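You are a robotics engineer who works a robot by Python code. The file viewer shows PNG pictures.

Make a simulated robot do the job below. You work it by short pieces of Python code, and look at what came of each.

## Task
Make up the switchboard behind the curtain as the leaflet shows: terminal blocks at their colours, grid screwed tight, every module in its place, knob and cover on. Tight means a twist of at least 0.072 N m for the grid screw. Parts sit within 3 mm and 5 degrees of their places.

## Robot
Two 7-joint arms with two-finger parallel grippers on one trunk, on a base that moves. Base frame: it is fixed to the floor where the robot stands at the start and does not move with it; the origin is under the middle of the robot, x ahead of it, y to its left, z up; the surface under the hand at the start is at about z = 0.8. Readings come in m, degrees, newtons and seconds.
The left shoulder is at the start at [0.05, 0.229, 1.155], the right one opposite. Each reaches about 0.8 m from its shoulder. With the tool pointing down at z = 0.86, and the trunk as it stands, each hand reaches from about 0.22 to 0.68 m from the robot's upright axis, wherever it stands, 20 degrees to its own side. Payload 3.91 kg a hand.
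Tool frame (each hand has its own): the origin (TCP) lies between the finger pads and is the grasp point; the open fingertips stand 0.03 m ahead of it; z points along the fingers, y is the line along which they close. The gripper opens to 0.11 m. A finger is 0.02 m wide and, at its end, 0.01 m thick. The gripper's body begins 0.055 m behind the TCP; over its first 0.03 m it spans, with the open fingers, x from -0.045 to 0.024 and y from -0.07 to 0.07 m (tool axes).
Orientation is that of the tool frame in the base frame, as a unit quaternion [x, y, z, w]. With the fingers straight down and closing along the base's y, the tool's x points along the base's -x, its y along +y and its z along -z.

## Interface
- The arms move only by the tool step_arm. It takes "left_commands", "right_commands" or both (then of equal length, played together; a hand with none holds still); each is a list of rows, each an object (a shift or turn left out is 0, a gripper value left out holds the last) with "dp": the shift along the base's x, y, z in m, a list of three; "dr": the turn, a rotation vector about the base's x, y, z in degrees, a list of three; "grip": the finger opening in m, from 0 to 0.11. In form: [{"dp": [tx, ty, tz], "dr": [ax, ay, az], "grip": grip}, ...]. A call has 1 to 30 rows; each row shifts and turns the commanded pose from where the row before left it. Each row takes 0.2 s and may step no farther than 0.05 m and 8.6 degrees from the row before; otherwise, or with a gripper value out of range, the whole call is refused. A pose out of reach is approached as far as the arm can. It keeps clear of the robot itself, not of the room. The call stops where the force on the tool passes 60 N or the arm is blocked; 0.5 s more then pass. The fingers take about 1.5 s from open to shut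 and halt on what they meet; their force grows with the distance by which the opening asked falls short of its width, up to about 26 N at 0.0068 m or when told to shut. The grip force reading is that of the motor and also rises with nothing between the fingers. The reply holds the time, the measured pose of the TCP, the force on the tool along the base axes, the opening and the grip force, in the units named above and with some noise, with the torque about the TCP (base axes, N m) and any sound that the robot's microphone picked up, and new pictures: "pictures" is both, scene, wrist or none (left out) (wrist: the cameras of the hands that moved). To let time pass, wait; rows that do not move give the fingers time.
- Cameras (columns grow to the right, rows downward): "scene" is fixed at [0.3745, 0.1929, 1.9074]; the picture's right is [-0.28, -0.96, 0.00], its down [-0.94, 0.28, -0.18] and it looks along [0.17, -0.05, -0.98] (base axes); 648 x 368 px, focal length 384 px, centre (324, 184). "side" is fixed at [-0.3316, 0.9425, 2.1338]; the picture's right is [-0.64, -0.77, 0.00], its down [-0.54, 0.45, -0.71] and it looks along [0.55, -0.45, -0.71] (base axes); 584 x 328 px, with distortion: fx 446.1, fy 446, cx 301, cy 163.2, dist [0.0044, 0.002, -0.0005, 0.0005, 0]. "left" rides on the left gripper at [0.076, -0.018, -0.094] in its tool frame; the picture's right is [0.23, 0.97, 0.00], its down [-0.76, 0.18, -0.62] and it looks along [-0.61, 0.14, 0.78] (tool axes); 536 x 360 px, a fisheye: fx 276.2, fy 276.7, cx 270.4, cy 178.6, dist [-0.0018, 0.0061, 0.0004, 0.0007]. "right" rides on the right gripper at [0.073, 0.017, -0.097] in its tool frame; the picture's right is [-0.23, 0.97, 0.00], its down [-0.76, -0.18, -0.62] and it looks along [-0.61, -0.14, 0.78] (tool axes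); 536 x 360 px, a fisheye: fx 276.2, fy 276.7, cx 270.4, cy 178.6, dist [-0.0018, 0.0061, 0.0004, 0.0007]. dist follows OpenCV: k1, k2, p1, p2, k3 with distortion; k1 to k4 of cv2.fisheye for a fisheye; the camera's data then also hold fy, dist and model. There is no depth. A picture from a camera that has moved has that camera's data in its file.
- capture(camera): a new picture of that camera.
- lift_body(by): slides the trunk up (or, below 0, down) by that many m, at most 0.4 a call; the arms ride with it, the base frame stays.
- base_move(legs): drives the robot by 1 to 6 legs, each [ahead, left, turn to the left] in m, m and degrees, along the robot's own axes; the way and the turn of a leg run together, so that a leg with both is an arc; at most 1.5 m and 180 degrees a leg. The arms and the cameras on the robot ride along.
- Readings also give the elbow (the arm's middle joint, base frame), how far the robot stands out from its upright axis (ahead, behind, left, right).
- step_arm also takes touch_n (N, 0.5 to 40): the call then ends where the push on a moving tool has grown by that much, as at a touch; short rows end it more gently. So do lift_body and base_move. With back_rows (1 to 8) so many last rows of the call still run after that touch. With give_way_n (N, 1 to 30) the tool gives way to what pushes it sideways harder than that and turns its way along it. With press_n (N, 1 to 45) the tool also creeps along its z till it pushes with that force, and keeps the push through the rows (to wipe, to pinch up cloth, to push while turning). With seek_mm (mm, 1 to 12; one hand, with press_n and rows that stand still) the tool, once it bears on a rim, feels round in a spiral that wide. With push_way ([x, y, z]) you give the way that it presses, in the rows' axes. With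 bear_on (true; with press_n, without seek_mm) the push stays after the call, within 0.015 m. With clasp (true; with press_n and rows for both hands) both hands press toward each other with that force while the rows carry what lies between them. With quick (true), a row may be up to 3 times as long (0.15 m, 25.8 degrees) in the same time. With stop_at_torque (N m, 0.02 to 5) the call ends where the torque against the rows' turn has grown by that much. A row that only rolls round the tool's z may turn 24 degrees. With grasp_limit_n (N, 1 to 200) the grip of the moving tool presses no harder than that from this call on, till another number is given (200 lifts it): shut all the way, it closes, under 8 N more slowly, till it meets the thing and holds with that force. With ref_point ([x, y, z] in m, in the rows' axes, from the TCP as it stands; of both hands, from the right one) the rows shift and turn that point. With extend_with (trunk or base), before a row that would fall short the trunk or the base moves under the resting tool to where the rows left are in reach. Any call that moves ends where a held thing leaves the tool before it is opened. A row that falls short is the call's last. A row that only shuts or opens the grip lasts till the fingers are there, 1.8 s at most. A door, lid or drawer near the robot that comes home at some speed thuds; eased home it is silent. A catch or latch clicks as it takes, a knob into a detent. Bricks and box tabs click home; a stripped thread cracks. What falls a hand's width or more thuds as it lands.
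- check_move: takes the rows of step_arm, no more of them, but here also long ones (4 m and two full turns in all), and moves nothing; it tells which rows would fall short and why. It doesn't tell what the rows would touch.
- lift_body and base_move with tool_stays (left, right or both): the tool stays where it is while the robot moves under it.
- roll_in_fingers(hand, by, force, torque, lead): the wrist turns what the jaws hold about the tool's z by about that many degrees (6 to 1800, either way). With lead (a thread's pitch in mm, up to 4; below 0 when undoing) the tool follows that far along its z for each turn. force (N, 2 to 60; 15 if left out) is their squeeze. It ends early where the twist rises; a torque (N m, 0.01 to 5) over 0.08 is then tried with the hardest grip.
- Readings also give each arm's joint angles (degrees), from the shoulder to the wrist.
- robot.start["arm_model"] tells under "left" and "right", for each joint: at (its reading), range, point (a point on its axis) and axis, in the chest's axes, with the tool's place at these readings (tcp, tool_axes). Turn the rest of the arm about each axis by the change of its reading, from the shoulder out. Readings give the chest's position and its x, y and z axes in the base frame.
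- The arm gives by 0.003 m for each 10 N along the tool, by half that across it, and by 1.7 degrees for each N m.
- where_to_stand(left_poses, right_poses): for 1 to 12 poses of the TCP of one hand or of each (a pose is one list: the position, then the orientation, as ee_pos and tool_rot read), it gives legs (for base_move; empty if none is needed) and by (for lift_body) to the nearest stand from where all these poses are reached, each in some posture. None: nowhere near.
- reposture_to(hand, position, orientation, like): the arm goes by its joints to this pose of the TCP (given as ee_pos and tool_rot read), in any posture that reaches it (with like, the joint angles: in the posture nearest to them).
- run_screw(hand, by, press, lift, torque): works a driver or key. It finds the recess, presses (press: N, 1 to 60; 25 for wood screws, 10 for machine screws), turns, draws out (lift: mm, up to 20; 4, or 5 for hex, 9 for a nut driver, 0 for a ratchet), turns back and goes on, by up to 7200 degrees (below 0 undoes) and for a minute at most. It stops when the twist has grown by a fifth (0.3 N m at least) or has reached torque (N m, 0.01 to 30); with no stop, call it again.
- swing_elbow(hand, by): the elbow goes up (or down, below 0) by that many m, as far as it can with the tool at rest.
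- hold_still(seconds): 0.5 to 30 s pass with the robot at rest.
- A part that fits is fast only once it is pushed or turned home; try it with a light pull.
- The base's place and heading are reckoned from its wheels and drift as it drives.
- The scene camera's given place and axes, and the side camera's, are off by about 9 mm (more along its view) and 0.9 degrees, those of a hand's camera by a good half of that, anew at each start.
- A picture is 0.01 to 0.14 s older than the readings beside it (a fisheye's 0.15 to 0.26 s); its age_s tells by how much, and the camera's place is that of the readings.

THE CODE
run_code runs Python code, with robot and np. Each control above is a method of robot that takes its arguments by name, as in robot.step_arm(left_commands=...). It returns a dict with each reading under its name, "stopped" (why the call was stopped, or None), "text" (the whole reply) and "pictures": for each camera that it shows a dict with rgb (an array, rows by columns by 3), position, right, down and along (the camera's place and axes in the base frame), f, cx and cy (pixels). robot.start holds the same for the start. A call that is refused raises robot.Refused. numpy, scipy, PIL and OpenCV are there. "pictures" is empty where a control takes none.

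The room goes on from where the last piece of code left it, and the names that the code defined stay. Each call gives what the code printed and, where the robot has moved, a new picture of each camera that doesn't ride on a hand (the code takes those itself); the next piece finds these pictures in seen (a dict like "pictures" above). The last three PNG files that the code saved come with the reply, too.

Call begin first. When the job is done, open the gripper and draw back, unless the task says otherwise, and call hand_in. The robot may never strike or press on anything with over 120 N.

Request:
begin()

```text
The code runs in /workdir/runs/start0.
time_s: 0.0
left_ee_pos: [0.2819, 0.2113, 1.1193]
left_tool_rot: [0.0, 1.0, 0.001, 0.0]
left_contact_force: [0.6, -0.3, 0.5]
left_wrist_torque: [-0.03, 0.01, 0.02]
left_finger_gap: 0.1099
left_gripper_force: 0.0
left_joint angles: [-13.5, 130.2, 41.6, 133.2, -46.4, 78.6, -121.6]
left_elbow: [0.1147, 0.4535, 1.3573]
right_ee_pos: [0.4437, -0.0233, 1.0554]
right_tool_rot: [0.0, 1.0, 0.0, -0.001]
right_contact_force: [0.9, 0.3, -0.1]
right_wrist_torque: [-0.02, -0.03, -0.01]
right_finger_gap: 0.1102
right_gripper_force: 0.1
right_joint angles: [93.4, 17.0, -78.1, 91.6, -86.2, 102.8, -104.6]
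right_elbow: [0.3512, -0.3015, 1.1752]
trunk travel left (down, up): [-0.375, 0.128]
robot x, y, heading: [0.0013, -0.0034, -0.0]
stands out: [0.489, 0.295, 0.527, 0.363]
chest position: [0.001, -0.0006, 1.1556]
chest axes: [[1.0, 0.0, 0.0], [0.0, 1.0, 0.0], [0.0, 0.0, 1.0]]
at 0 s; pictures: scene, side
```

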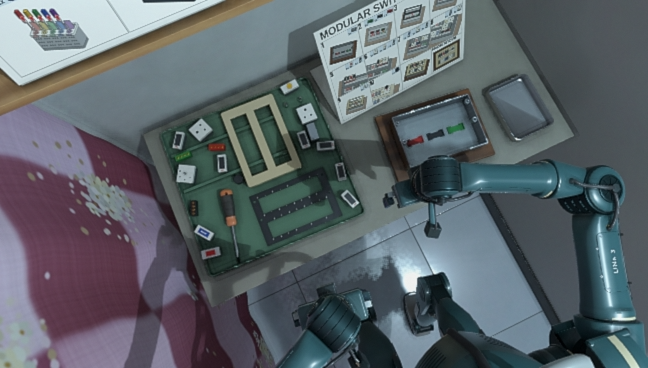

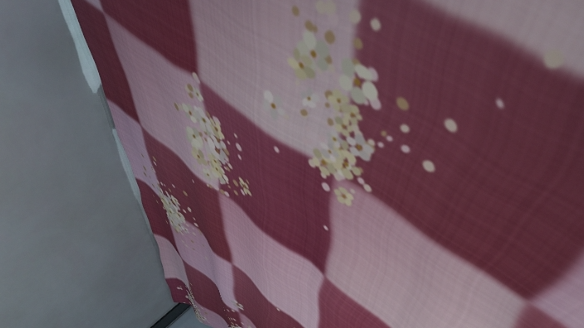

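```python
from PIL import Image
import cv2, json
print(robot.start.keys())
def save(img,name,scale=1,box=None):
    im=Image.fromarray(img)
    if box: im=im.crop(box)
    if scale!=1: im=im.resize((int(im.width*scale),int(im.height*scale)),Image.LANCZOS)
    im.save(name)
s=robot.capture(camera='scene')
print(s.keys()); 
p=s['pictures']['scene']; print({k:v for k,v in p.items() if k!='rgb'})
save(p['rgb'],'a.png',4,(130,50,390,310))
save(p['rgb'],'b.png',4,(300,0,590,220))
r=robot.capture(camera='right')['pictures']['right']; l=robot.capture(camera='left')['pictures']['left']
print({k:v for k,v in r.items() if k!='rgb'})
save(np.vstack([r['rgb'],l['rgb']]),'c.png',2)
print(robot.start['arm_model'])
```

```text
dict_keys(['stopped', 'text', 'time_s', 'left_ee_pos', 'left_tool_rot', 'left_contact_force', 'left_wrist_torque', 'left_finger_gap', 'left_gripper_force', 'left_joint angles', 'left_elbow', 'right_ee_pos', 'right_tool_rot', 'right_contact_force', 'right_wrist_torque', 'right_finger_gap', 'right_gripper_force', 'right_joint angles', 'right_elbow', 'trunk travel left (down, up)', 'robot x, y, heading', 'stands out', 'chest position', 'chest axes', 'pictures', 'arm_model'])
dict_keys(['stopped', 'text', 'taken', 'pictures'])
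{'position': array([0.3745, 0.1929, 1.9074]), 'right': array([-0.283 , -0.9591,  0.    ]), 'down': array([-0.9432,  0.2783, -0.1815]), 'along': array([ 0.174 , -0.0513, -0.9834]), 'f': 383.8, 'cx': 324.0, 'cy': 184.0, 'age_s': 0.033}
{'position': array([ 0.3714, -0.0057,  1.152 ]), 'right': array([ 2.272e-01,  9.738e-01, -9.000e-04]), 'down': array([ 0.7613, -0.1771,  0.6238]), 'along': array([ 0.6073, -0.1424, -0.7816]), 'f': 276.2, 'cx': 270.4, 'cy': 178.6, 'fy': 276.7, 'dist': array([-0.0018,  0.0061,  0.0004,  0.0007]), 'model': 'fisheye', 'age_s': 0.24}
{'left': {'at': [-13.51, 130.24, 41.59, 133.15, -46.4, 78.59, -121.62], 'range': [[-66.0, 170.0], [-23.0, 147.0], [-147.0, 147.0], [2.0, 144.0], [-164.0, 164.0], [-115.0, 115.0], [-172.0, 172.0]], 'point': [[0.05, 0.1646, 0.0], [0.05, 0.229, 0.0], [0.064, 0.3, 0.0584], [0.1137, 0.4571, 0.2011], [0.1768, 0.3822, 0.1956], [0.2816, 0.2119, 0.1553], [0.2816, 0.2118, 0.1003]], 'axis': [[0.0, -1.0, 0.0], [0.9723, 0.0, -0.2337], [-0.1509, -0.7634, -0.6281], [0.512, 0.4831, -0.7102], [-0.5137, 0.8349, 0.1977], [0.8516, 0.5241, -0.0006], [0.0004, 0.0005, 1.0]], 'slides': [False, False, False, False, False, False, False], 'tcp': [0.2815, 0.2118, -0.0347], 'tool_axes': [[-1.0, 0.0002, 0.0004], [0.0002, 1.0, -0.0005], [-0.0004, -0.0005, -1.0]]}, 'right': {'at': [93.45, 17.01, -78.06, 91.62, -86.25, 102.83, -104.63], 'range': [[-66.0, 170.0], [-23.0, 147.0], [-147.0, 147.0], [2.0, 144.0], [-164.0, 164.0], [-115.0, 115.0], [-172.0, 172.0]], 'point': [[0.05, -0.1646, 0.0], [0.05, -0.229, 0.0], [0.1388, -0.2562, 0.0054], [0.3514, -0.301, 0.0223], [0.3942, -0.2158, 0.0449], [0.4445, -0.0233, 0.0902], [0.4445, -0.0233, 0.0352]], 'axis': [[0.0, -1.0, 0.0], [0.0602, 0.0, -0.9982], [0.9545, -0.2926, 0.0575], [-0.1193, -0.1978, 0.9729], [0.2462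, 0.9434, 0.222], [-0.9676, 0.2525, -0.0001], [0.0001, 0.0, -1.0]], 'slides': [False, False, False, False, False, False, False], 'tcp': [0.4445, -0.0233, -0.0998], 'tool_axes': [[-1.0, 0.0, -0.0001], [0.0, 1.0, 0.0], [0.0001, 0.0, -1.0]]}}
at 0 s; pictures: a.png, b.png, c.png
```

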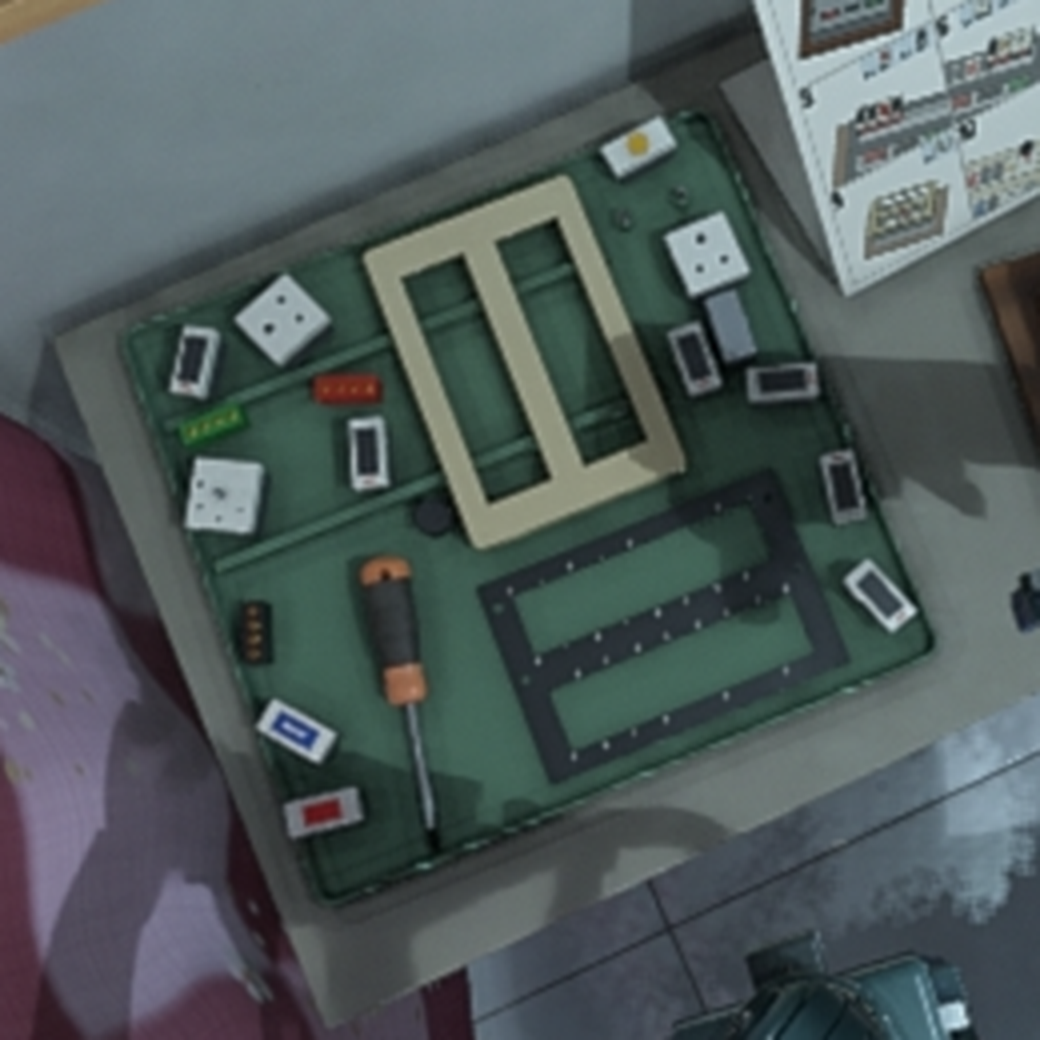

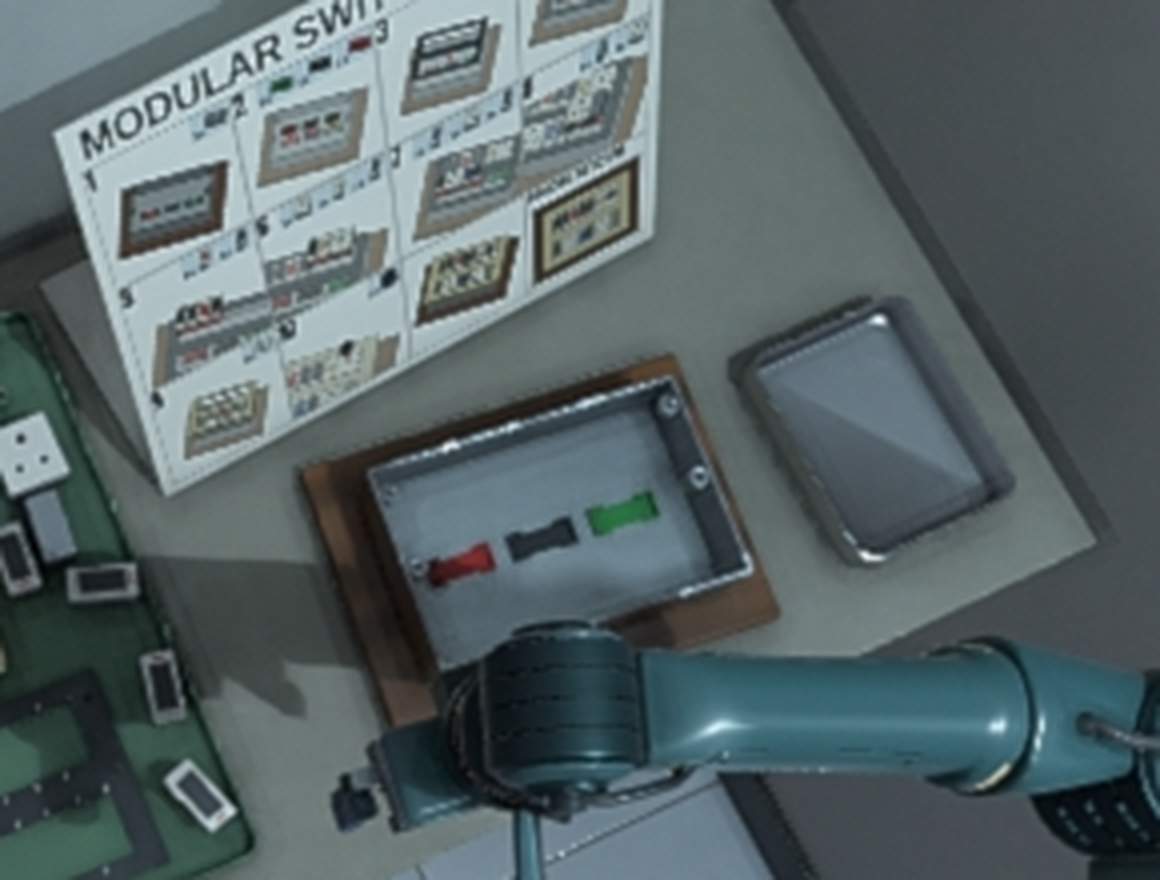

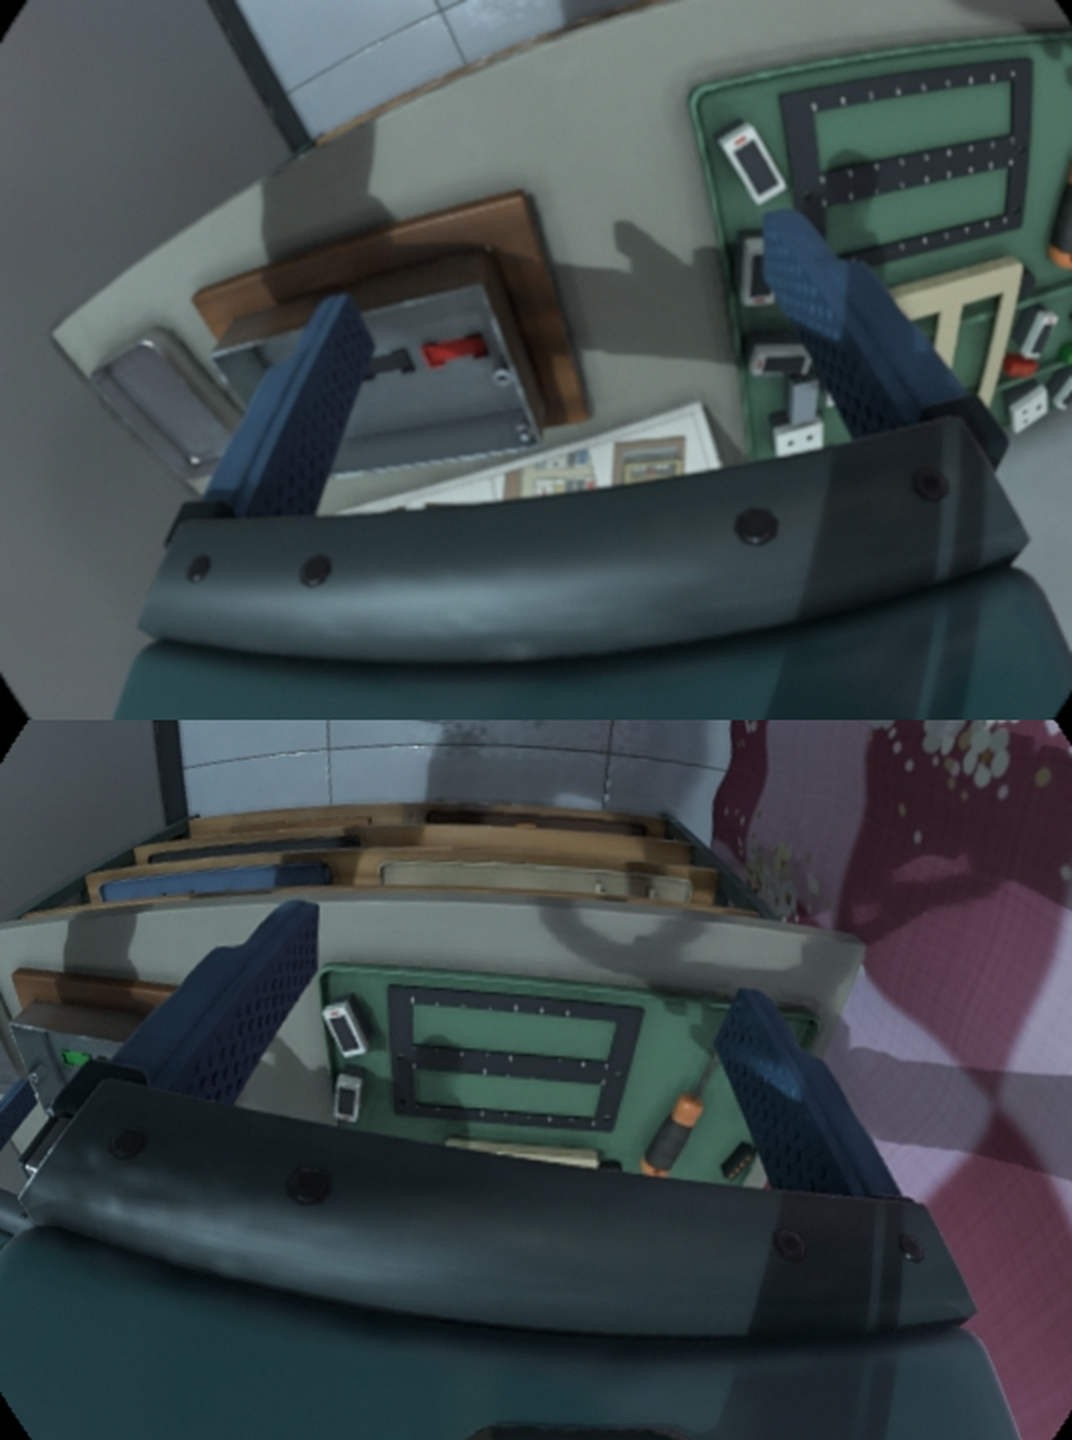

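```python
from scipy.spatial.transform import Rotation as R
import time
def ray(p,u,v):
    if p.get('model')=='fisheye':
        K=np.array([[p['f'],0,p['cx']],[0,p['fy'],p['cy']],[0,0,1.]])
        x=(u-p['cx'])/p['f']; y=(v-p['cy'])/p['fy']; td=np.hypot(x,y); th=td; k=p['dist']
        for i in range(10):
            th=td/(1+k[0]*th**2+k[1]*th**4+k[2]*th**6+k[3]*th**8)
        s=np.sin(th)/td if td>1e-9 else 1
        d=np.array([x*s,y*s,np.cos(th)])
    else:
        d=np.array([(u-p['cx'])/p['f'],(v-p['cy'])/p.get('fy',p['f']),1.]); d/=np.linalg.norm(d)
    return d[0]*p['right']+d[1]*p['down']+d[2]*p['along']
def onz(p,u,v,z):
    d=ray(p,u,v); t=(z-p['position'][2])/d[2]; return p['position']+t*d
def proj(p,X):
    X=np.asarray(X,float); d=X-p['position']
    x=d@p['right']; y=d@p['down']; z=d@p['along']
    if p.get('model')=='fisheye':
        r=np.hypot(x,y); th=np.arctan2(r,z); k=p['dist']
        td=th*(1+k[0]*th**2+k[1]*th**4+k[2]*th**6+k[3]*th**8)
        s=td/np.maximum(r,1e-12)
        return np.stack([p['cx']+p['f']*x*s,p['cy']+p['fy']*y*s],-1)
    return np.stack([p['cx']+p['f']*x/z,p['cy']+p.get('fy',p['f'])*y/z],-1)
sc=p
np.set_printoptions(precision=4,suppress=True,linewidth=150)
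for n,(u,v) in dict(leafBL=(341,124),leafBR=(463,60),boardTL=(375,117),boardTR=(468,89),boardBR=(495,153),trayTL=(161,134),trayTR=(307,78),trayBR=(364,212),trayBL=(211,276),tabBL=(212,307),tabTL=(143,135),tabBR=(574,135),dish=(518,107)).items():
    print(n,onz(sc,u,v,0.8))
print(robot.start['text'])
```

```text
leafBL [0.7327 0.0337 0.8   ]
leafBR [ 0.825  -0.3922  0.8   ]
boardTL [ 0.7248 -0.0716  0.8   ]
boardTR [ 0.73   -0.3735  0.8   ]
boardBR [ 0.5164 -0.3799  0.8   ]
trayTL [0.8557 0.5619 0.8   ]
trayTR [0.9049 0.0912 0.8   ]
trayBR [0.4586 0.0474 0.8   ]
trayBL [0.4082 0.514  0.8   ]
tabBL [0.3259 0.5308 0.8   ]
tabTL [0.868  0.6144 0.8   ]
tabBR [ 0.5014 -0.6277  0.8   ]
dish [ 0.632  -0.4993  0.8   ]
time_s: 0.0
left_ee_pos: [0.2819, 0.2113, 1.1193]
left_tool_rot: [0.0, 1.0, 0.001, 0.0]
left_contact_force: [0.6, -0.3, 0.5]
left_wrist_torque: [-0.03, 0.01, 0.02]
left_finger_gap: 0.1099
left_gripper_force: 0.0
left_joint angles: [-13.5, 130.2, 41.6, 133.2, -46.4, 78.6, -121.6]
left_elbow: [0.1147, 0.4535, 1.3573]
right_ee_pos: [0.4437, -0.0233, 1.0554]
right_tool_rot: [0.0, 1.0, 0.0, -0.001]
right_contact_force: [0.9, 0.3, -0.1]
right_wrist_torque: [-0.02, -0.03, -0.01]
right_finger_gap: 0.1102
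right_gripper_force: 0.1
right_joint angles: [93.4, 17.0, -78.1, 91.6, -86.2, 102.8, -104.6]
right_elbow: [0.3512, -0.3015, 1.1752]
trunk travel left (down, up): [-0.375, 0.128]
robot x, y, heading: [0.0013, -0.0034, -0.0]
stands out: [0.489, 0.295, 0.527, 0.363]
chest position: [0.001, -0.0006, 1.1556]
chest axes: [[1.0, 0.0, 0.0], [0.0, 1.0, 0.0], [0.0, 0.0, 1.0]]
at 0 s; pictures: none, as the robot has not moved
```

```python
ST=dict(robot.start)
def upd(r):
    for k,v in r.items():
        if k not in('pictures',): ST[k]=v
    return r
def pos(h): return np.array(ST[h+'_ee_pos'],float)
def rot(h): return R.from_quat(ST[h+'_tool_rot'])
R0=R.from_quat([0,1,0,0])
def Rz(a): return R.from_euler('z',a,degrees=True)
def Ry(a): return R.from_euler('y',a,degrees=True)
def Rx(a): return R.from_euler('x',a,degrees=True)
def down(yaw=0): return Rz(yaw)*R0
def yawof(h):
    y=rot(h).apply([0,1,0]); return np.degrees(np.arctan2(-y[0],y[1]))
def brief(h):
    z=rot(h).apply([0,0,1])
    return f"{h} p={pos(h)} yaw={yawof(h):.1f} z={np.round(z,3)} F={ST[h+'_contact_force']} T={ST[h+'_wrist_torque']} gap={ST[h+'_finger_gap']} gf={ST[h+'_gripper_force']} t={ST['time_s']}"
def mkrows(dp,dr,step=0.04,astep=8.0,grip=None,nmin=1):
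    n=int(max(nmin,np.ceil(np.linalg.norm(dp)/step-1e-9),np.ceil(np.linalg.norm(dr)/astep-1e-9)))
    rows=[{'dp':[float(x) for x in np.array(dp)/n],'dr':[float(x) for x in np.array(dr)/n]} for i in range(n)]
    if grip is not None:
        for r in rows: r['grip']=float(grip)
    return rows
def step(h,rows,**kw):
    r=upd(robot.step_arm(**{h+'_commands':rows},**kw))
    if r['stopped']: print('STOPPED:',r['stopped'])
    for line in r['text'].split('\n'):
        key=line.split(':')[0]
        if key not in robot.start and not line.startswith('stopped'): print('  >>',line)
    return r
def go(h,p=None,Rt=None,grip=None,st=0.04,ast=8.0,**kw):
    dp=np.zeros(3) if p is None else np.array(p,float)-pos(h)
    dr=np.zeros(3) if Rt is None else np.degrees((Rt*rot(h).inv()).as_rotvec())
    rows=mkrows(dp,dr,st,ast,grip)
    r=None
    while rows:
        r=step(h,rows[:30],**kw); rows=rows[30:]
        if r['stopped']: break
    return r
def chk(h,p=None,Rt=None):
    dp=np.zeros(3) if p is None else np.array(p,float)-pos(h)
    dr=np.zeros(3) if Rt is None else np.degrees((Rt*rot(h).inv()).as_rotvec())
    return robot.check_move(**{h+'_commands':mkrows(dp,dr,0.05,8.5)[:30]})['text']
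def cap(c):
    return robot.capture(camera=c)['pictures'][c]
BL=onz(sc,341,124,0.8);BR=onz(sc,463,60,0.8); e=(BR-BL)/np.linalg.norm(BR-BL)
d=ray(sc,313,33); t=(BL-sc['position'])@e/(d@e); TL=sc['position']+t*d; print(TL, np.linalg.norm(TL-BL), np.linalg.norm(BR-BL))
Rt=Rz(10)*Ry(-40)*R0
print(Rt.as_matrix())
print(chk('right',[0.60,-0.2,1.02],Rt))
```

```text
[0.8919 0.0682 1.0544] 0.302109850362101 0.43576495317067954
[[-0.7544 -0.1736  0.633 ]
 [-0.133   0.9848  0.1116]
 [-0.6428  0.     -0.766 ]]
every row is in reach
at 0 s; pictures: scene, side
```

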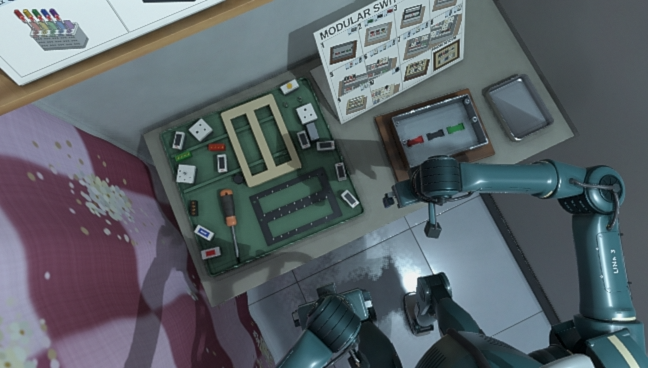

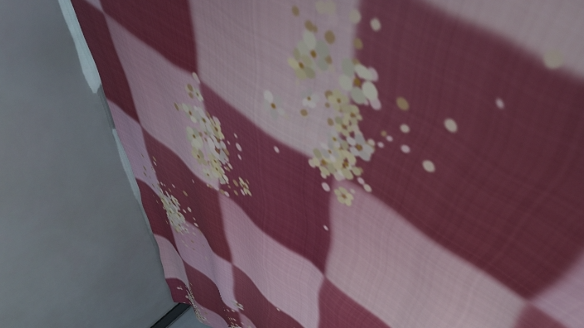

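```python
Rl=Rz(18)*Ry(-35)*R0
print(chk('right',[0.68,-0.2,1.07],Rl))
go('right',[0.68,-0.2,1.07],Rl)
print(brief('right'))
im=cap('right'); save(im['rgb'][::-1,::-1].copy(),'a.png',3)
```

```text
every row is in reach
  >> right joints allow a turn about the tool's z of: [360.0, -10.0]
right p=[ 0.6811 -0.1996  1.0695] yaw=17.9 z=[ 0.547  0.179 -0.818] F=[-0.2, -0.5, -0.2] T=[0.02, -0.02, 0.01] gap=0.1102 gf=0.1 t=2.1
at 2 s; pictures: scene, side, a.png
```

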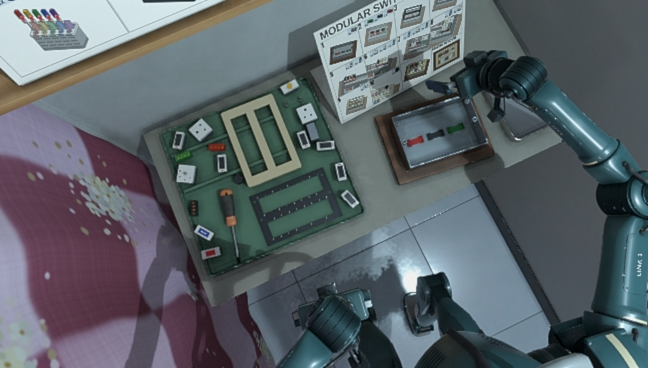

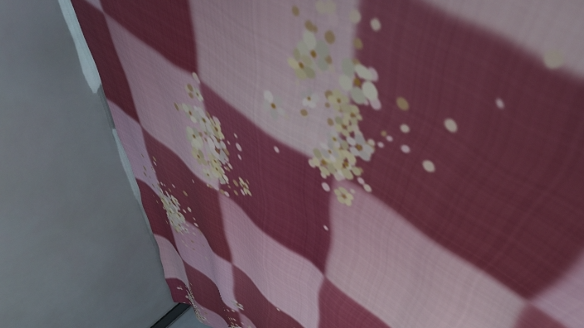

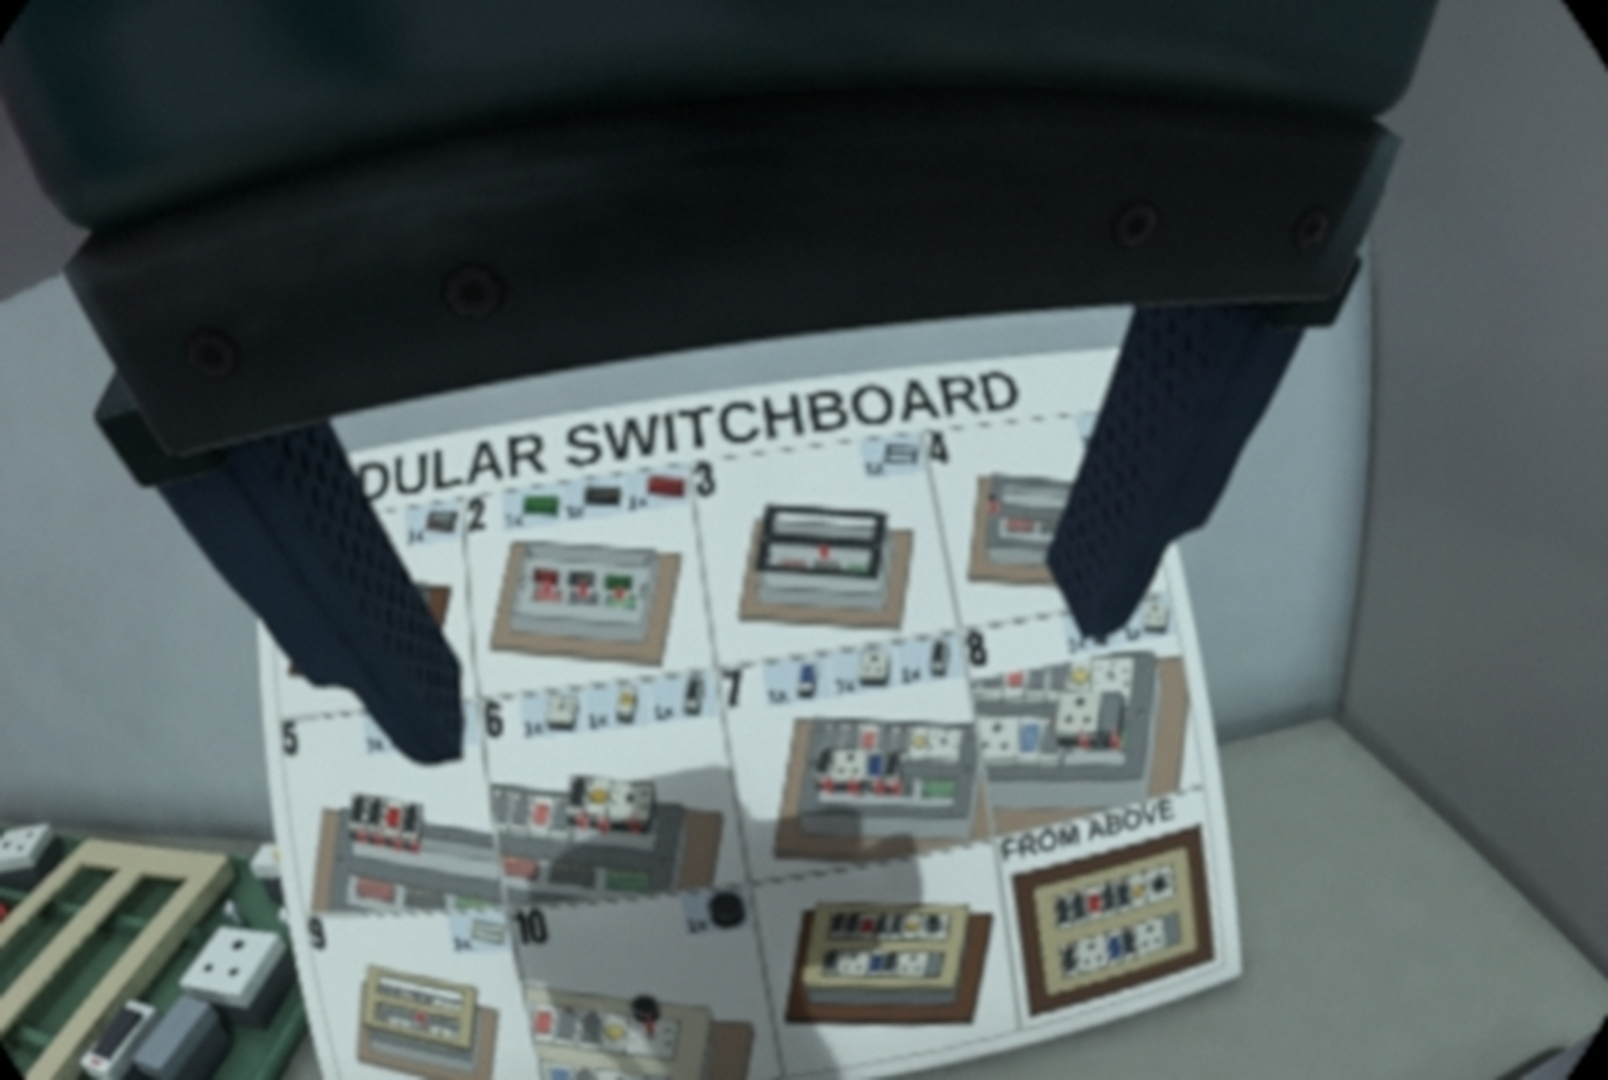

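```python
print(ST['right_joint angles'])
im=cap('right'); im0=im
def rectify(p,O,ex,ey,w,h,res):
    # O: top-left 3D, ex: right, ey: down ; w,h metres ; res m/px
    us=(np.arange(int(w/res))+.5)*res; vs=(np.arange(int(h/res))+.5)*res
    X=O[None,None,:]+us[None,:,None]*np.array(ex)+vs[:,None,None]*np.array(ey)
    uv=proj(p,X).astype(np.float32)
    return cv2.remap(p['rgb'],uv[...,0],uv[...,1],cv2.INTER_CUBIC)
lex=e; ley=(BL-TL)/np.linalg.norm(BL-TL); ln=np.cross(ley,lex); print(ln)
save(rectify(im,TL-0.03*lex-0.03*ley,lex,ley,0.5,0.36,0.0004),'a.png')
```

```text
[92.0, 32.6, -79.0, 66.2, -102.7, 68.0, -163.5]
[-0.8231 -0.1785  0.5392]
at 2 s; pictures: a.png
```

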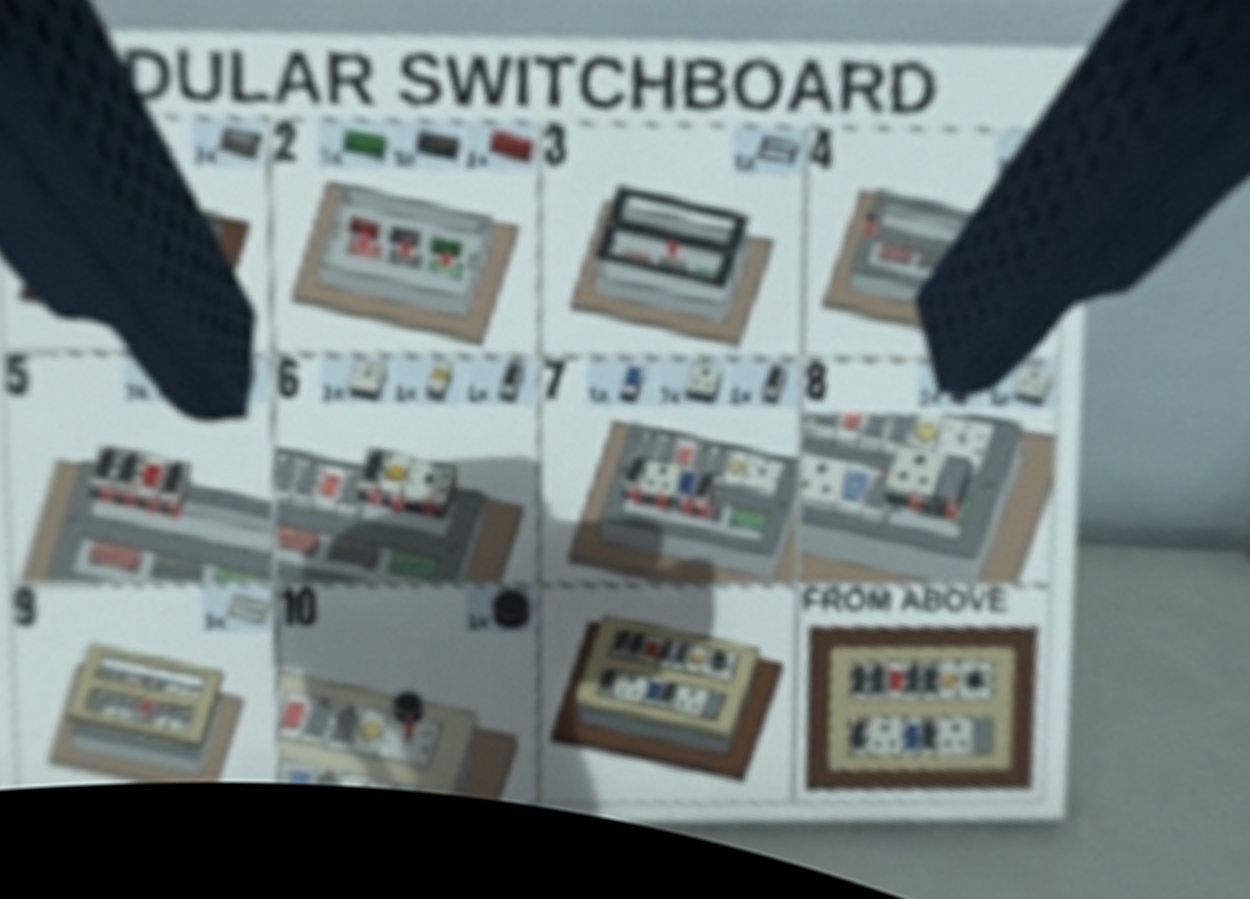

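```python
LO=TL-0.03*lex-0.03*ley
def leafpt(u,v): 
    X=LO+u*0.0004*lex+v*0.0004*ley
    return X
panels={}
for i in range(12):
    r_,c_=divmod(i,4); X=leafpt(137+c_*265,240+r_*230)
    c0=im0['position']; panels[i+1]=c0+(X-c0)*0.965
Rv=Rz(12)*Ry(-28)*R0
camoff=np.array([0.073,0.017,-0.097]); dirv=np.array([-0.073,-0.017,0.127]); dirv/=np.linalg.norm(dirv)
def viewpose(Q,D,Rv=Rv): return Q-Rv.apply(dirv*D+camoff)
for k,Q in panels.items():
    P=viewpose(Q,0.19)
    print(k,Q,P,chk('right',P,Rv)[:150].replace('\n',' '))
```

```text
1 [0.852  0.0275 1.0026] [0.8022 0.022  1.0516] right hand would fall short: row 3, 4, 5, 6 (row 3: joint 7 at its end (1 is at the shoulder); short by 0.005 m and 0.0 degrees; no clear posture reac
2 [ 0.8737 -0.0724  1.0026] [ 0.8239 -0.078   1.0516] right hand would fall short: row 2, 3, 4 (row 2: joint 7 at its end (1 is at the shoulder); short by 0.02 m and 1.0 degrees; no clear posture reaches 
3 [ 0.8954 -0.1724  1.0026] [ 0.8456 -0.178   1.0516] right hand would fall short: row 2, 3, 4 (row 2: joint 7 at its end (1 is at the shoulder); short by 0.037 m and 2.0 degrees; no clear posture reaches
4 [ 0.9171 -0.2724  1.0026] [ 0.8673 -0.2779  1.0516] right hand would fall short: row 2, 3, 4, 5 (row 2: joint 7 at its end (1 is at the shoulder); short by 0.041 m and 2.0 degrees; no clear posture reac
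5 [0.8053 0.0174 0.9278] [0.7555 0.0118 0.9768] right hand would fall short: row 4, 5 (row 4: joint 7 at its end (1 is at the shoulder); short by 0.021 m and 1.0 degrees; no clear posture reaches th
6 [ 0.8269 -0.0826  0.9278] [ 0.7771 -0.0881  0.9768] right hand would fall short: row 3, 4 (row 3: joint 7 at its end (1 is at the shoulder); short by 0.02 m and 1.0 degrees; no clear posture reaches the
7 [ 0.8486 -0.1825  0.9278] [ 0.7988 -0.1881  0.9768] right hand would fall short: row 2, 3, 4 (row 2: joint 7 at its end (1 is at the shoulder); short by 0.011 m and 1.0 degrees; no clear posture reaches
8 [ 0.8703 -0.2825  0.9278] [ 0.8205 -0.2881  0.9768] right hand would fall short: row 2, 3, 4 (row 2: joint 7 at its end (1 is at the shoulder); short by 0.045 m and 2.0 degrees; no clear posture reaches
9 [0.7585 0.0072 0.8531] [0.7087 0.0017 0.902 ] every row is in reach
10 [ 0.7801 -0.0927  0.8531] [ 0.7304 -0.0983  0.902 ] every row is in reach
11 [ 0.8018 -0.1927  0.8531] [ 0.752  -0.1983  0.902 ] right hand would fall short: row 3, 4 (row 3: joint 7 at its end (1 is at the shoulder); short by 0.006 m and 0.0 degrees; no clear posture reaches th
12 [ 0.8235 -0.2927  0.8531] [ 0.7737 -0.2982  0.902 ] right hand would fall short: row 2, 3, 4, 5 (row 2: joint 7 at its end (1 is at the shoulder); short by 0.004 m and 0.0 degrees; no clear posture reac
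at 2 s; pictures: scene, side
```

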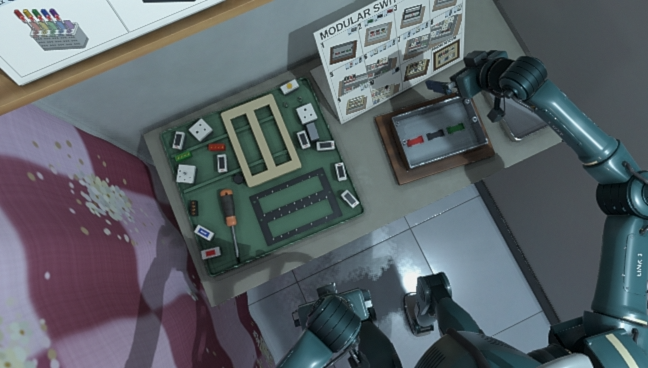

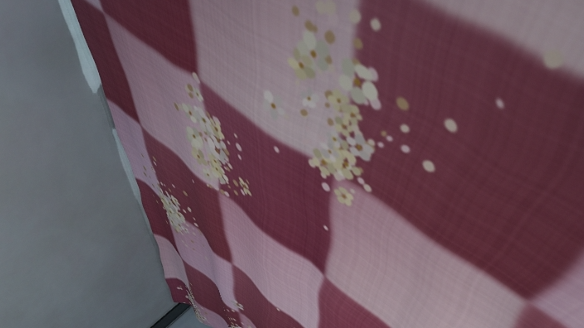

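```python
sc=cap('scene')
save(sc['rgb'],'a.png',3,(170,170,648,368))
for n,(u,v,z) in dict(legR=(432,272,0.25),legR2=(406,293,0.1),legL=(326,284,0.25),curtainfloor=(248,300,0.02),curtainfloor2=(255,345,0.02),wallR=(482,187,0.0),wallR2=(555,315,0.0),tabfront=(400,218,0.8)).items():
    print(n,onz(sc,u,v,z))
print(robot.where_to_stand(left_poses=[[0.83,0.52,0.83]+list(down(0).as_quat()),[0.87,0.13,0.83]+list(down(0).as_quat())])['text'])
print(robot.where_to_stand(right_poses=[[0.87,0.13,0.83]+list(down(-90).as_quat()),[0.68,-0.33,0.87]+list(down(-90).as_quat())])['text'])
```

```text
legR [ 0.1774 -0.2233  0.25  ]
legR2 [ 0.105  -0.1165  0.1   ]
legL [0.2567 0.219  0.25  ]
curtainfloor [0.2745 0.5978 0.02  ]
curtainfloor2 [0.0703 0.6166 0.02  ]
wallR [ 0.4716 -0.667   0.    ]
wallR2 [-0.2062 -0.7807 -0.    ]
tabfront [ 0.4126 -0.0471  0.8   ]
legs: None
by: None
legs: [[0.15, -0.075, 0.0], [0.0, 0.0, 90.0]]
by: -0.1
at 2 s; pictures: scene, side, a.png
```

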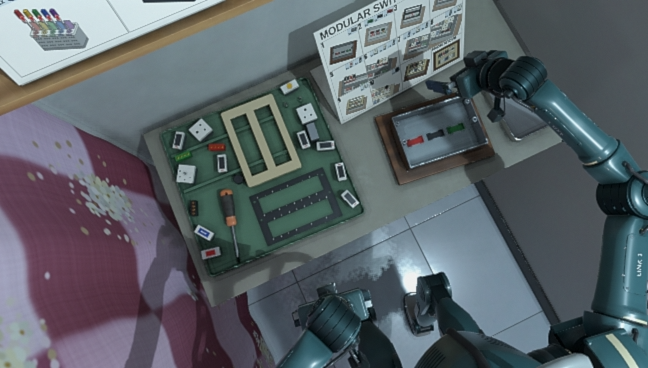

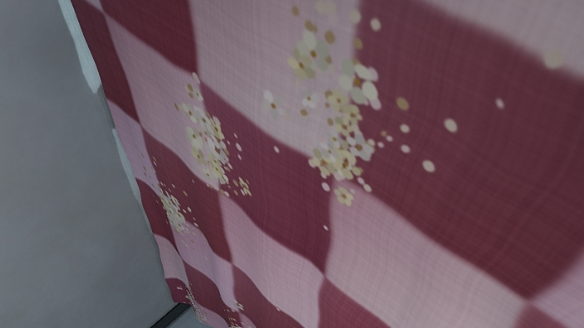

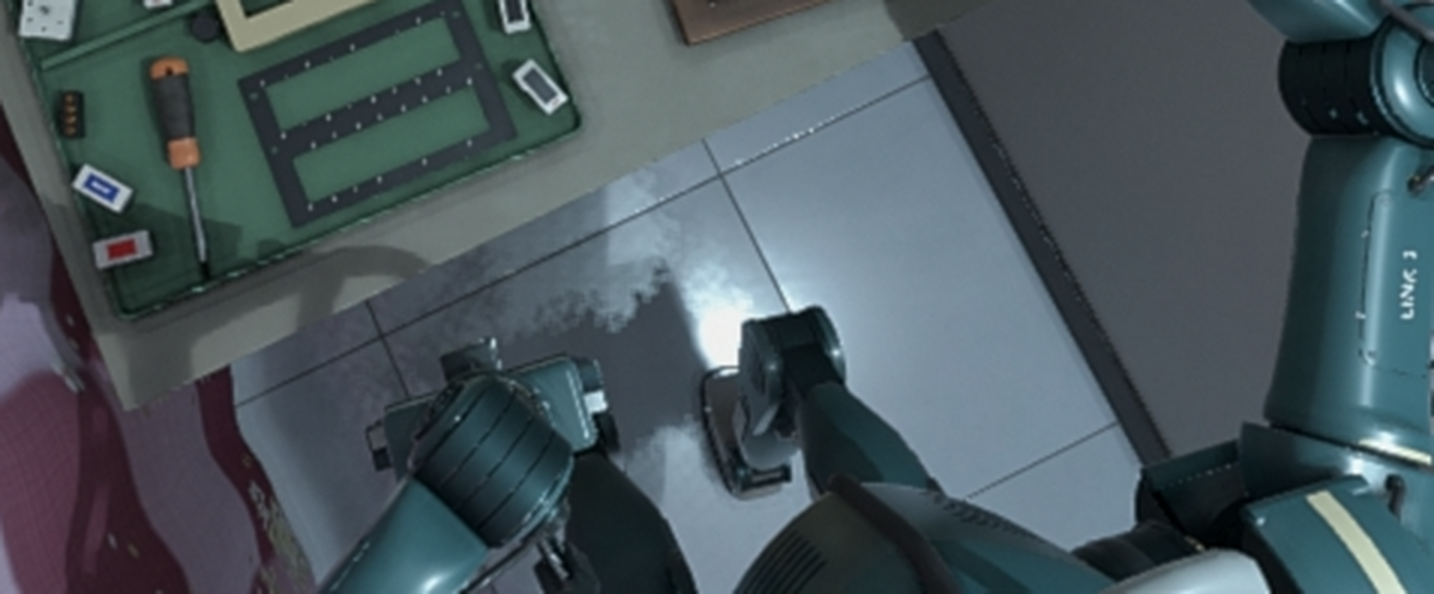

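```python
AM=robot.start['arm_model']
def fk(h,q,full=False):
    m=AM[h]; Rm=np.eye(3); t=np.zeros(3); pts=[]; axs=[]
    for i in range(7):
        a=np.array(m['axis'][i]); a=a/np.linalg.norm(a); p0=np.array(m['point'][i])
        pts.append(Rm@p0+t); axs.append(Rm@a)
        Ri=R.from_rotvec(a*np.radians(q[i]-m['at'][i])).as_matrix()
        t=t+Rm@(p0-Ri@p0); Rm=Rm@Ri
    P=Rm@np.array(m['tcp'])+t; Rt=Rm@np.array(m['tool_axes']).T
    return (P,Rt,np.array(pts),np.array(axs)) if full else (P,Rt)
P,Rt,pts,axs=fk('right',ST['right_joint angles'],True)
print(P+ST['chest position'],pos('right')); print(pts+ST['chest position'])
print(np.linalg.norm(pts[3]-pts[1]),np.linalg.norm(pts[5]-pts[3]),np.linalg.norm(P-pts[5]))
print(ST['chest position'],ST['chest axes'],ST['stands out'])
```

```text
[ 0.6806 -0.2001  1.0692] [ 0.6811 -0.1996  1.0695]
[[ 0.0494 -0.1644  1.1518]
 [ 0.0494 -0.2288  1.1518]
 [ 0.1277 -0.2789  1.1546]
 [ 0.3209 -0.3793  1.1651]
 [ 0.4104 -0.3441  1.1835]
 [ 0.5772 -0.2341  1.2249]
 [ 0.6072 -0.2243  1.1799]]
0.31068186348262444 0.30065808642913133 0.18999999981124155
[-0.0006, 0.0002, 1.1518] [[1.0, 0.0, 0.0001], [0.0, 1.0, 0.0], [-0.0001, 0.0, 1.0]] [0.725, 0.295, 0.527, 0.446]
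at 2 s; pictures: none, as the robot has not moved
```

```python
go('right',[0.45,-0.22,1.08],down(-20))
print(brief('right'),ST['right_joint angles'])
r=upd(robot.base_move(legs=[[0.10,-0.08,0],[0,0,8.6]])); print(r['text'])
```

```text
>> right joints allow a turn about the tool's z of: [280.0, -60.0]
right p=[ 0.4493 -0.2219  1.0796] yaw=-19.9 z=[ 0.007 -0.005 -1.   ] F=[-1.3, 0.3, -0.6] T=[-0.01, 0.0, -0.01] gap=0.1102 gf=0.1 t=4.0 [96.8, 48.2, -78.3, 102.2, -82.1, 105.4, -104.6]
time_s: 6.1
left_ee_pos: [0.342, 0.173, 1.1212]
left_tool_rot: [-0.077, 0.997, -0.001, 0.0]
left_contact_force: [-0.2, 0.7, 1.3]
left_wrist_torque: [0.01, 0.0, -0.02]
left_finger_gap: 0.1099
left_gripper_force: 0.1
left_joint angles: [-13.7, 130.2, 41.4, 133.5, -46.8, 78.2, -121.5]
left_elbow: [0.1416, 0.3931, 1.353]
right_ee_pos: [0.5758, -0.23, 1.0785]
right_tool_rot: [0.097, 0.995, -0.002, 0.0]
right_contact_force: [0.0, 0.2, -0.2]
right_wrist_torque: [0.02, 0.0, -0.01]
right_finger_gap: 0.1102
right_gripper_force: 0.0
right_joint angles: [96.8, 48.2, -78.3, 102.0, -82.0, 105.4, -104.8]
right_elbow: [0.431, -0.4776, 1.1887]
trunk travel left (down, up): [-0.378, 0.125]
robot x, y, heading: [0.0962, -0.0793, 8.8]
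stands out: [0.498, 0.295, 0.527, 0.514]
chest position: [0.0962, -0.0799, 1.1571]
chest axes: [[0.9884, 0.1516, -0.0001], [-0.1516, 0.9884, 0.0002], [0.0001, -0.0002, 1.0]]
at 6 s; pictures: scene, side
```

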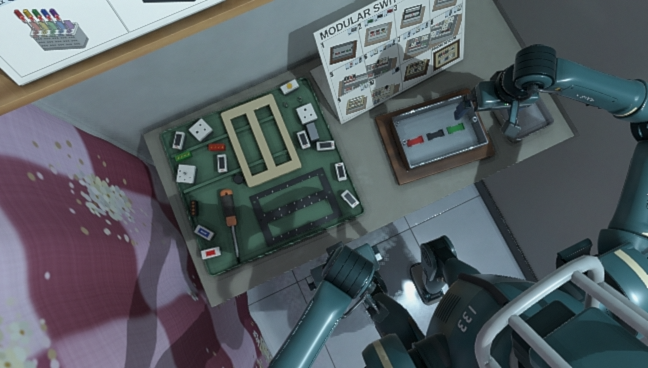

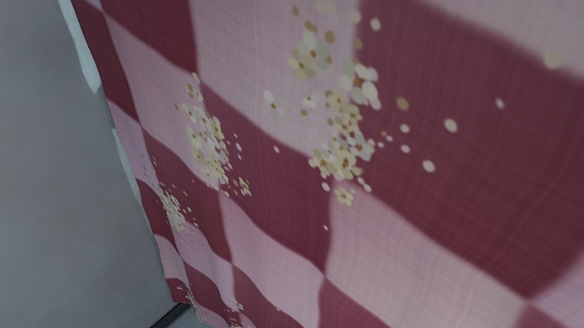

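```python
from scipy.optimize import least_squares
def chestT(): return np.array(ST['chest position']),np.array(ST['chest axes']).T
def ik(h,P,Rt,q0=None,chest=None,margin=3):
    c,Rc=chestT() if chest is None else chest
    Pl=Rc.T@(np.array(P)-c); Rl_=Rc.T@Rt.as_matrix()
    q0=np.array(ST[h+'_joint angles'] if q0 is None else q0,float)
    rg=np.array(AM[h]['range']); lo=rg[:,0]+margin; hi=rg[:,1]-margin
    def f(q):
        p,Rm=fk(h,q); return np.r_[(p-Pl)*1000,np.degrees(R.from_matrix(Rm@Rl_.T).as_rotvec())*3,(q-q0)*0.003]
    s=least_squares(f,np.clip(q0,lo+.01,hi-.01),bounds=(lo,hi),max_nfev=60)
    return s.x,np.linalg.norm(s.fun[:6])
Rv2=Rz(0)*Ry(-30)*R0
for k,Q in panels.items():
    P=viewpose(Q,0.19,Rv2); q,err=ik('right',P,Rv2); print(k,P,np.round(q),round(err,1))
P=viewpose(panels[7],0.25,Rv2)
go('right',P,Rv2); print(brief('right'),ST['right_joint angles'])
im1=cap('right'); im1=cap('right')
save(rectify(im1,LO,lex,ley,0.5,0.36,0.0004),'a.png')
```

```text
1 [0.8005 0.0324 1.0498] [  95.  -20.  -83.    8. -113.   69. -142.] 8.4
2 [ 0.8222 -0.0675  1.0498] [  96.    2.  -92.   33. -104.   71. -138.] 0.0
3 [ 0.8438 -0.1675  1.0498] [  96.   16.  -90.   40. -105.   70. -144.] 0.0
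4 [ 0.8655 -0.2675  1.0498] [  95.   23.  -88.   35. -101.   68. -157.] 0.0
5 [0.7537 0.0223 0.975 ] [  91.   -2.  -96.   46. -112.   71. -117.] 0.0
6 [ 0.7754 -0.0777  0.975 ] [  90.   15.  -93.   61. -114.   70. -120.] 0.0
7 [ 0.7971 -0.1776  0.975 ] [  89.   28.  -91.   65. -113.   68. -129.] 0.0
8 [ 0.8187 -0.2776  0.975 ] [  88.   37.  -89.   62. -109.   64. -142.] 0.0
9 [0.7069 0.0122 0.9002] [  83.    4.  -98.   64. -122.   71. -104.] 0.0
10 [ 0.7286 -0.0878  0.9002] [  82.   21.  -95.   75. -124.   69. -108.] 0.0
11 [ 0.7503 -0.1878  0.9002] [  81.   34.  -93.   79. -122.   64. -118.] 0.0
12 [ 0.772  -0.2877  0.9002] [  80.   45.  -91.   76. -117.   59. -131.] 0.0
  >> right joints allow a turn about the tool's z of: [320.0, -50.0]
right p=[ 0.7448 -0.1715  1.0072] yaw=0.0 z=[ 0.497  0.002 -0.868] F=[-0.4, 0.3, 0.3] T=[-0.02, 0.0, 0.03] gap=0.1102 gf=0.0 t=7.6 [89.1, 33.8, -85.9, 82.0, -116.4, 77.2, -121.2]
at 8 s; pictures: scene, side, a.png
```

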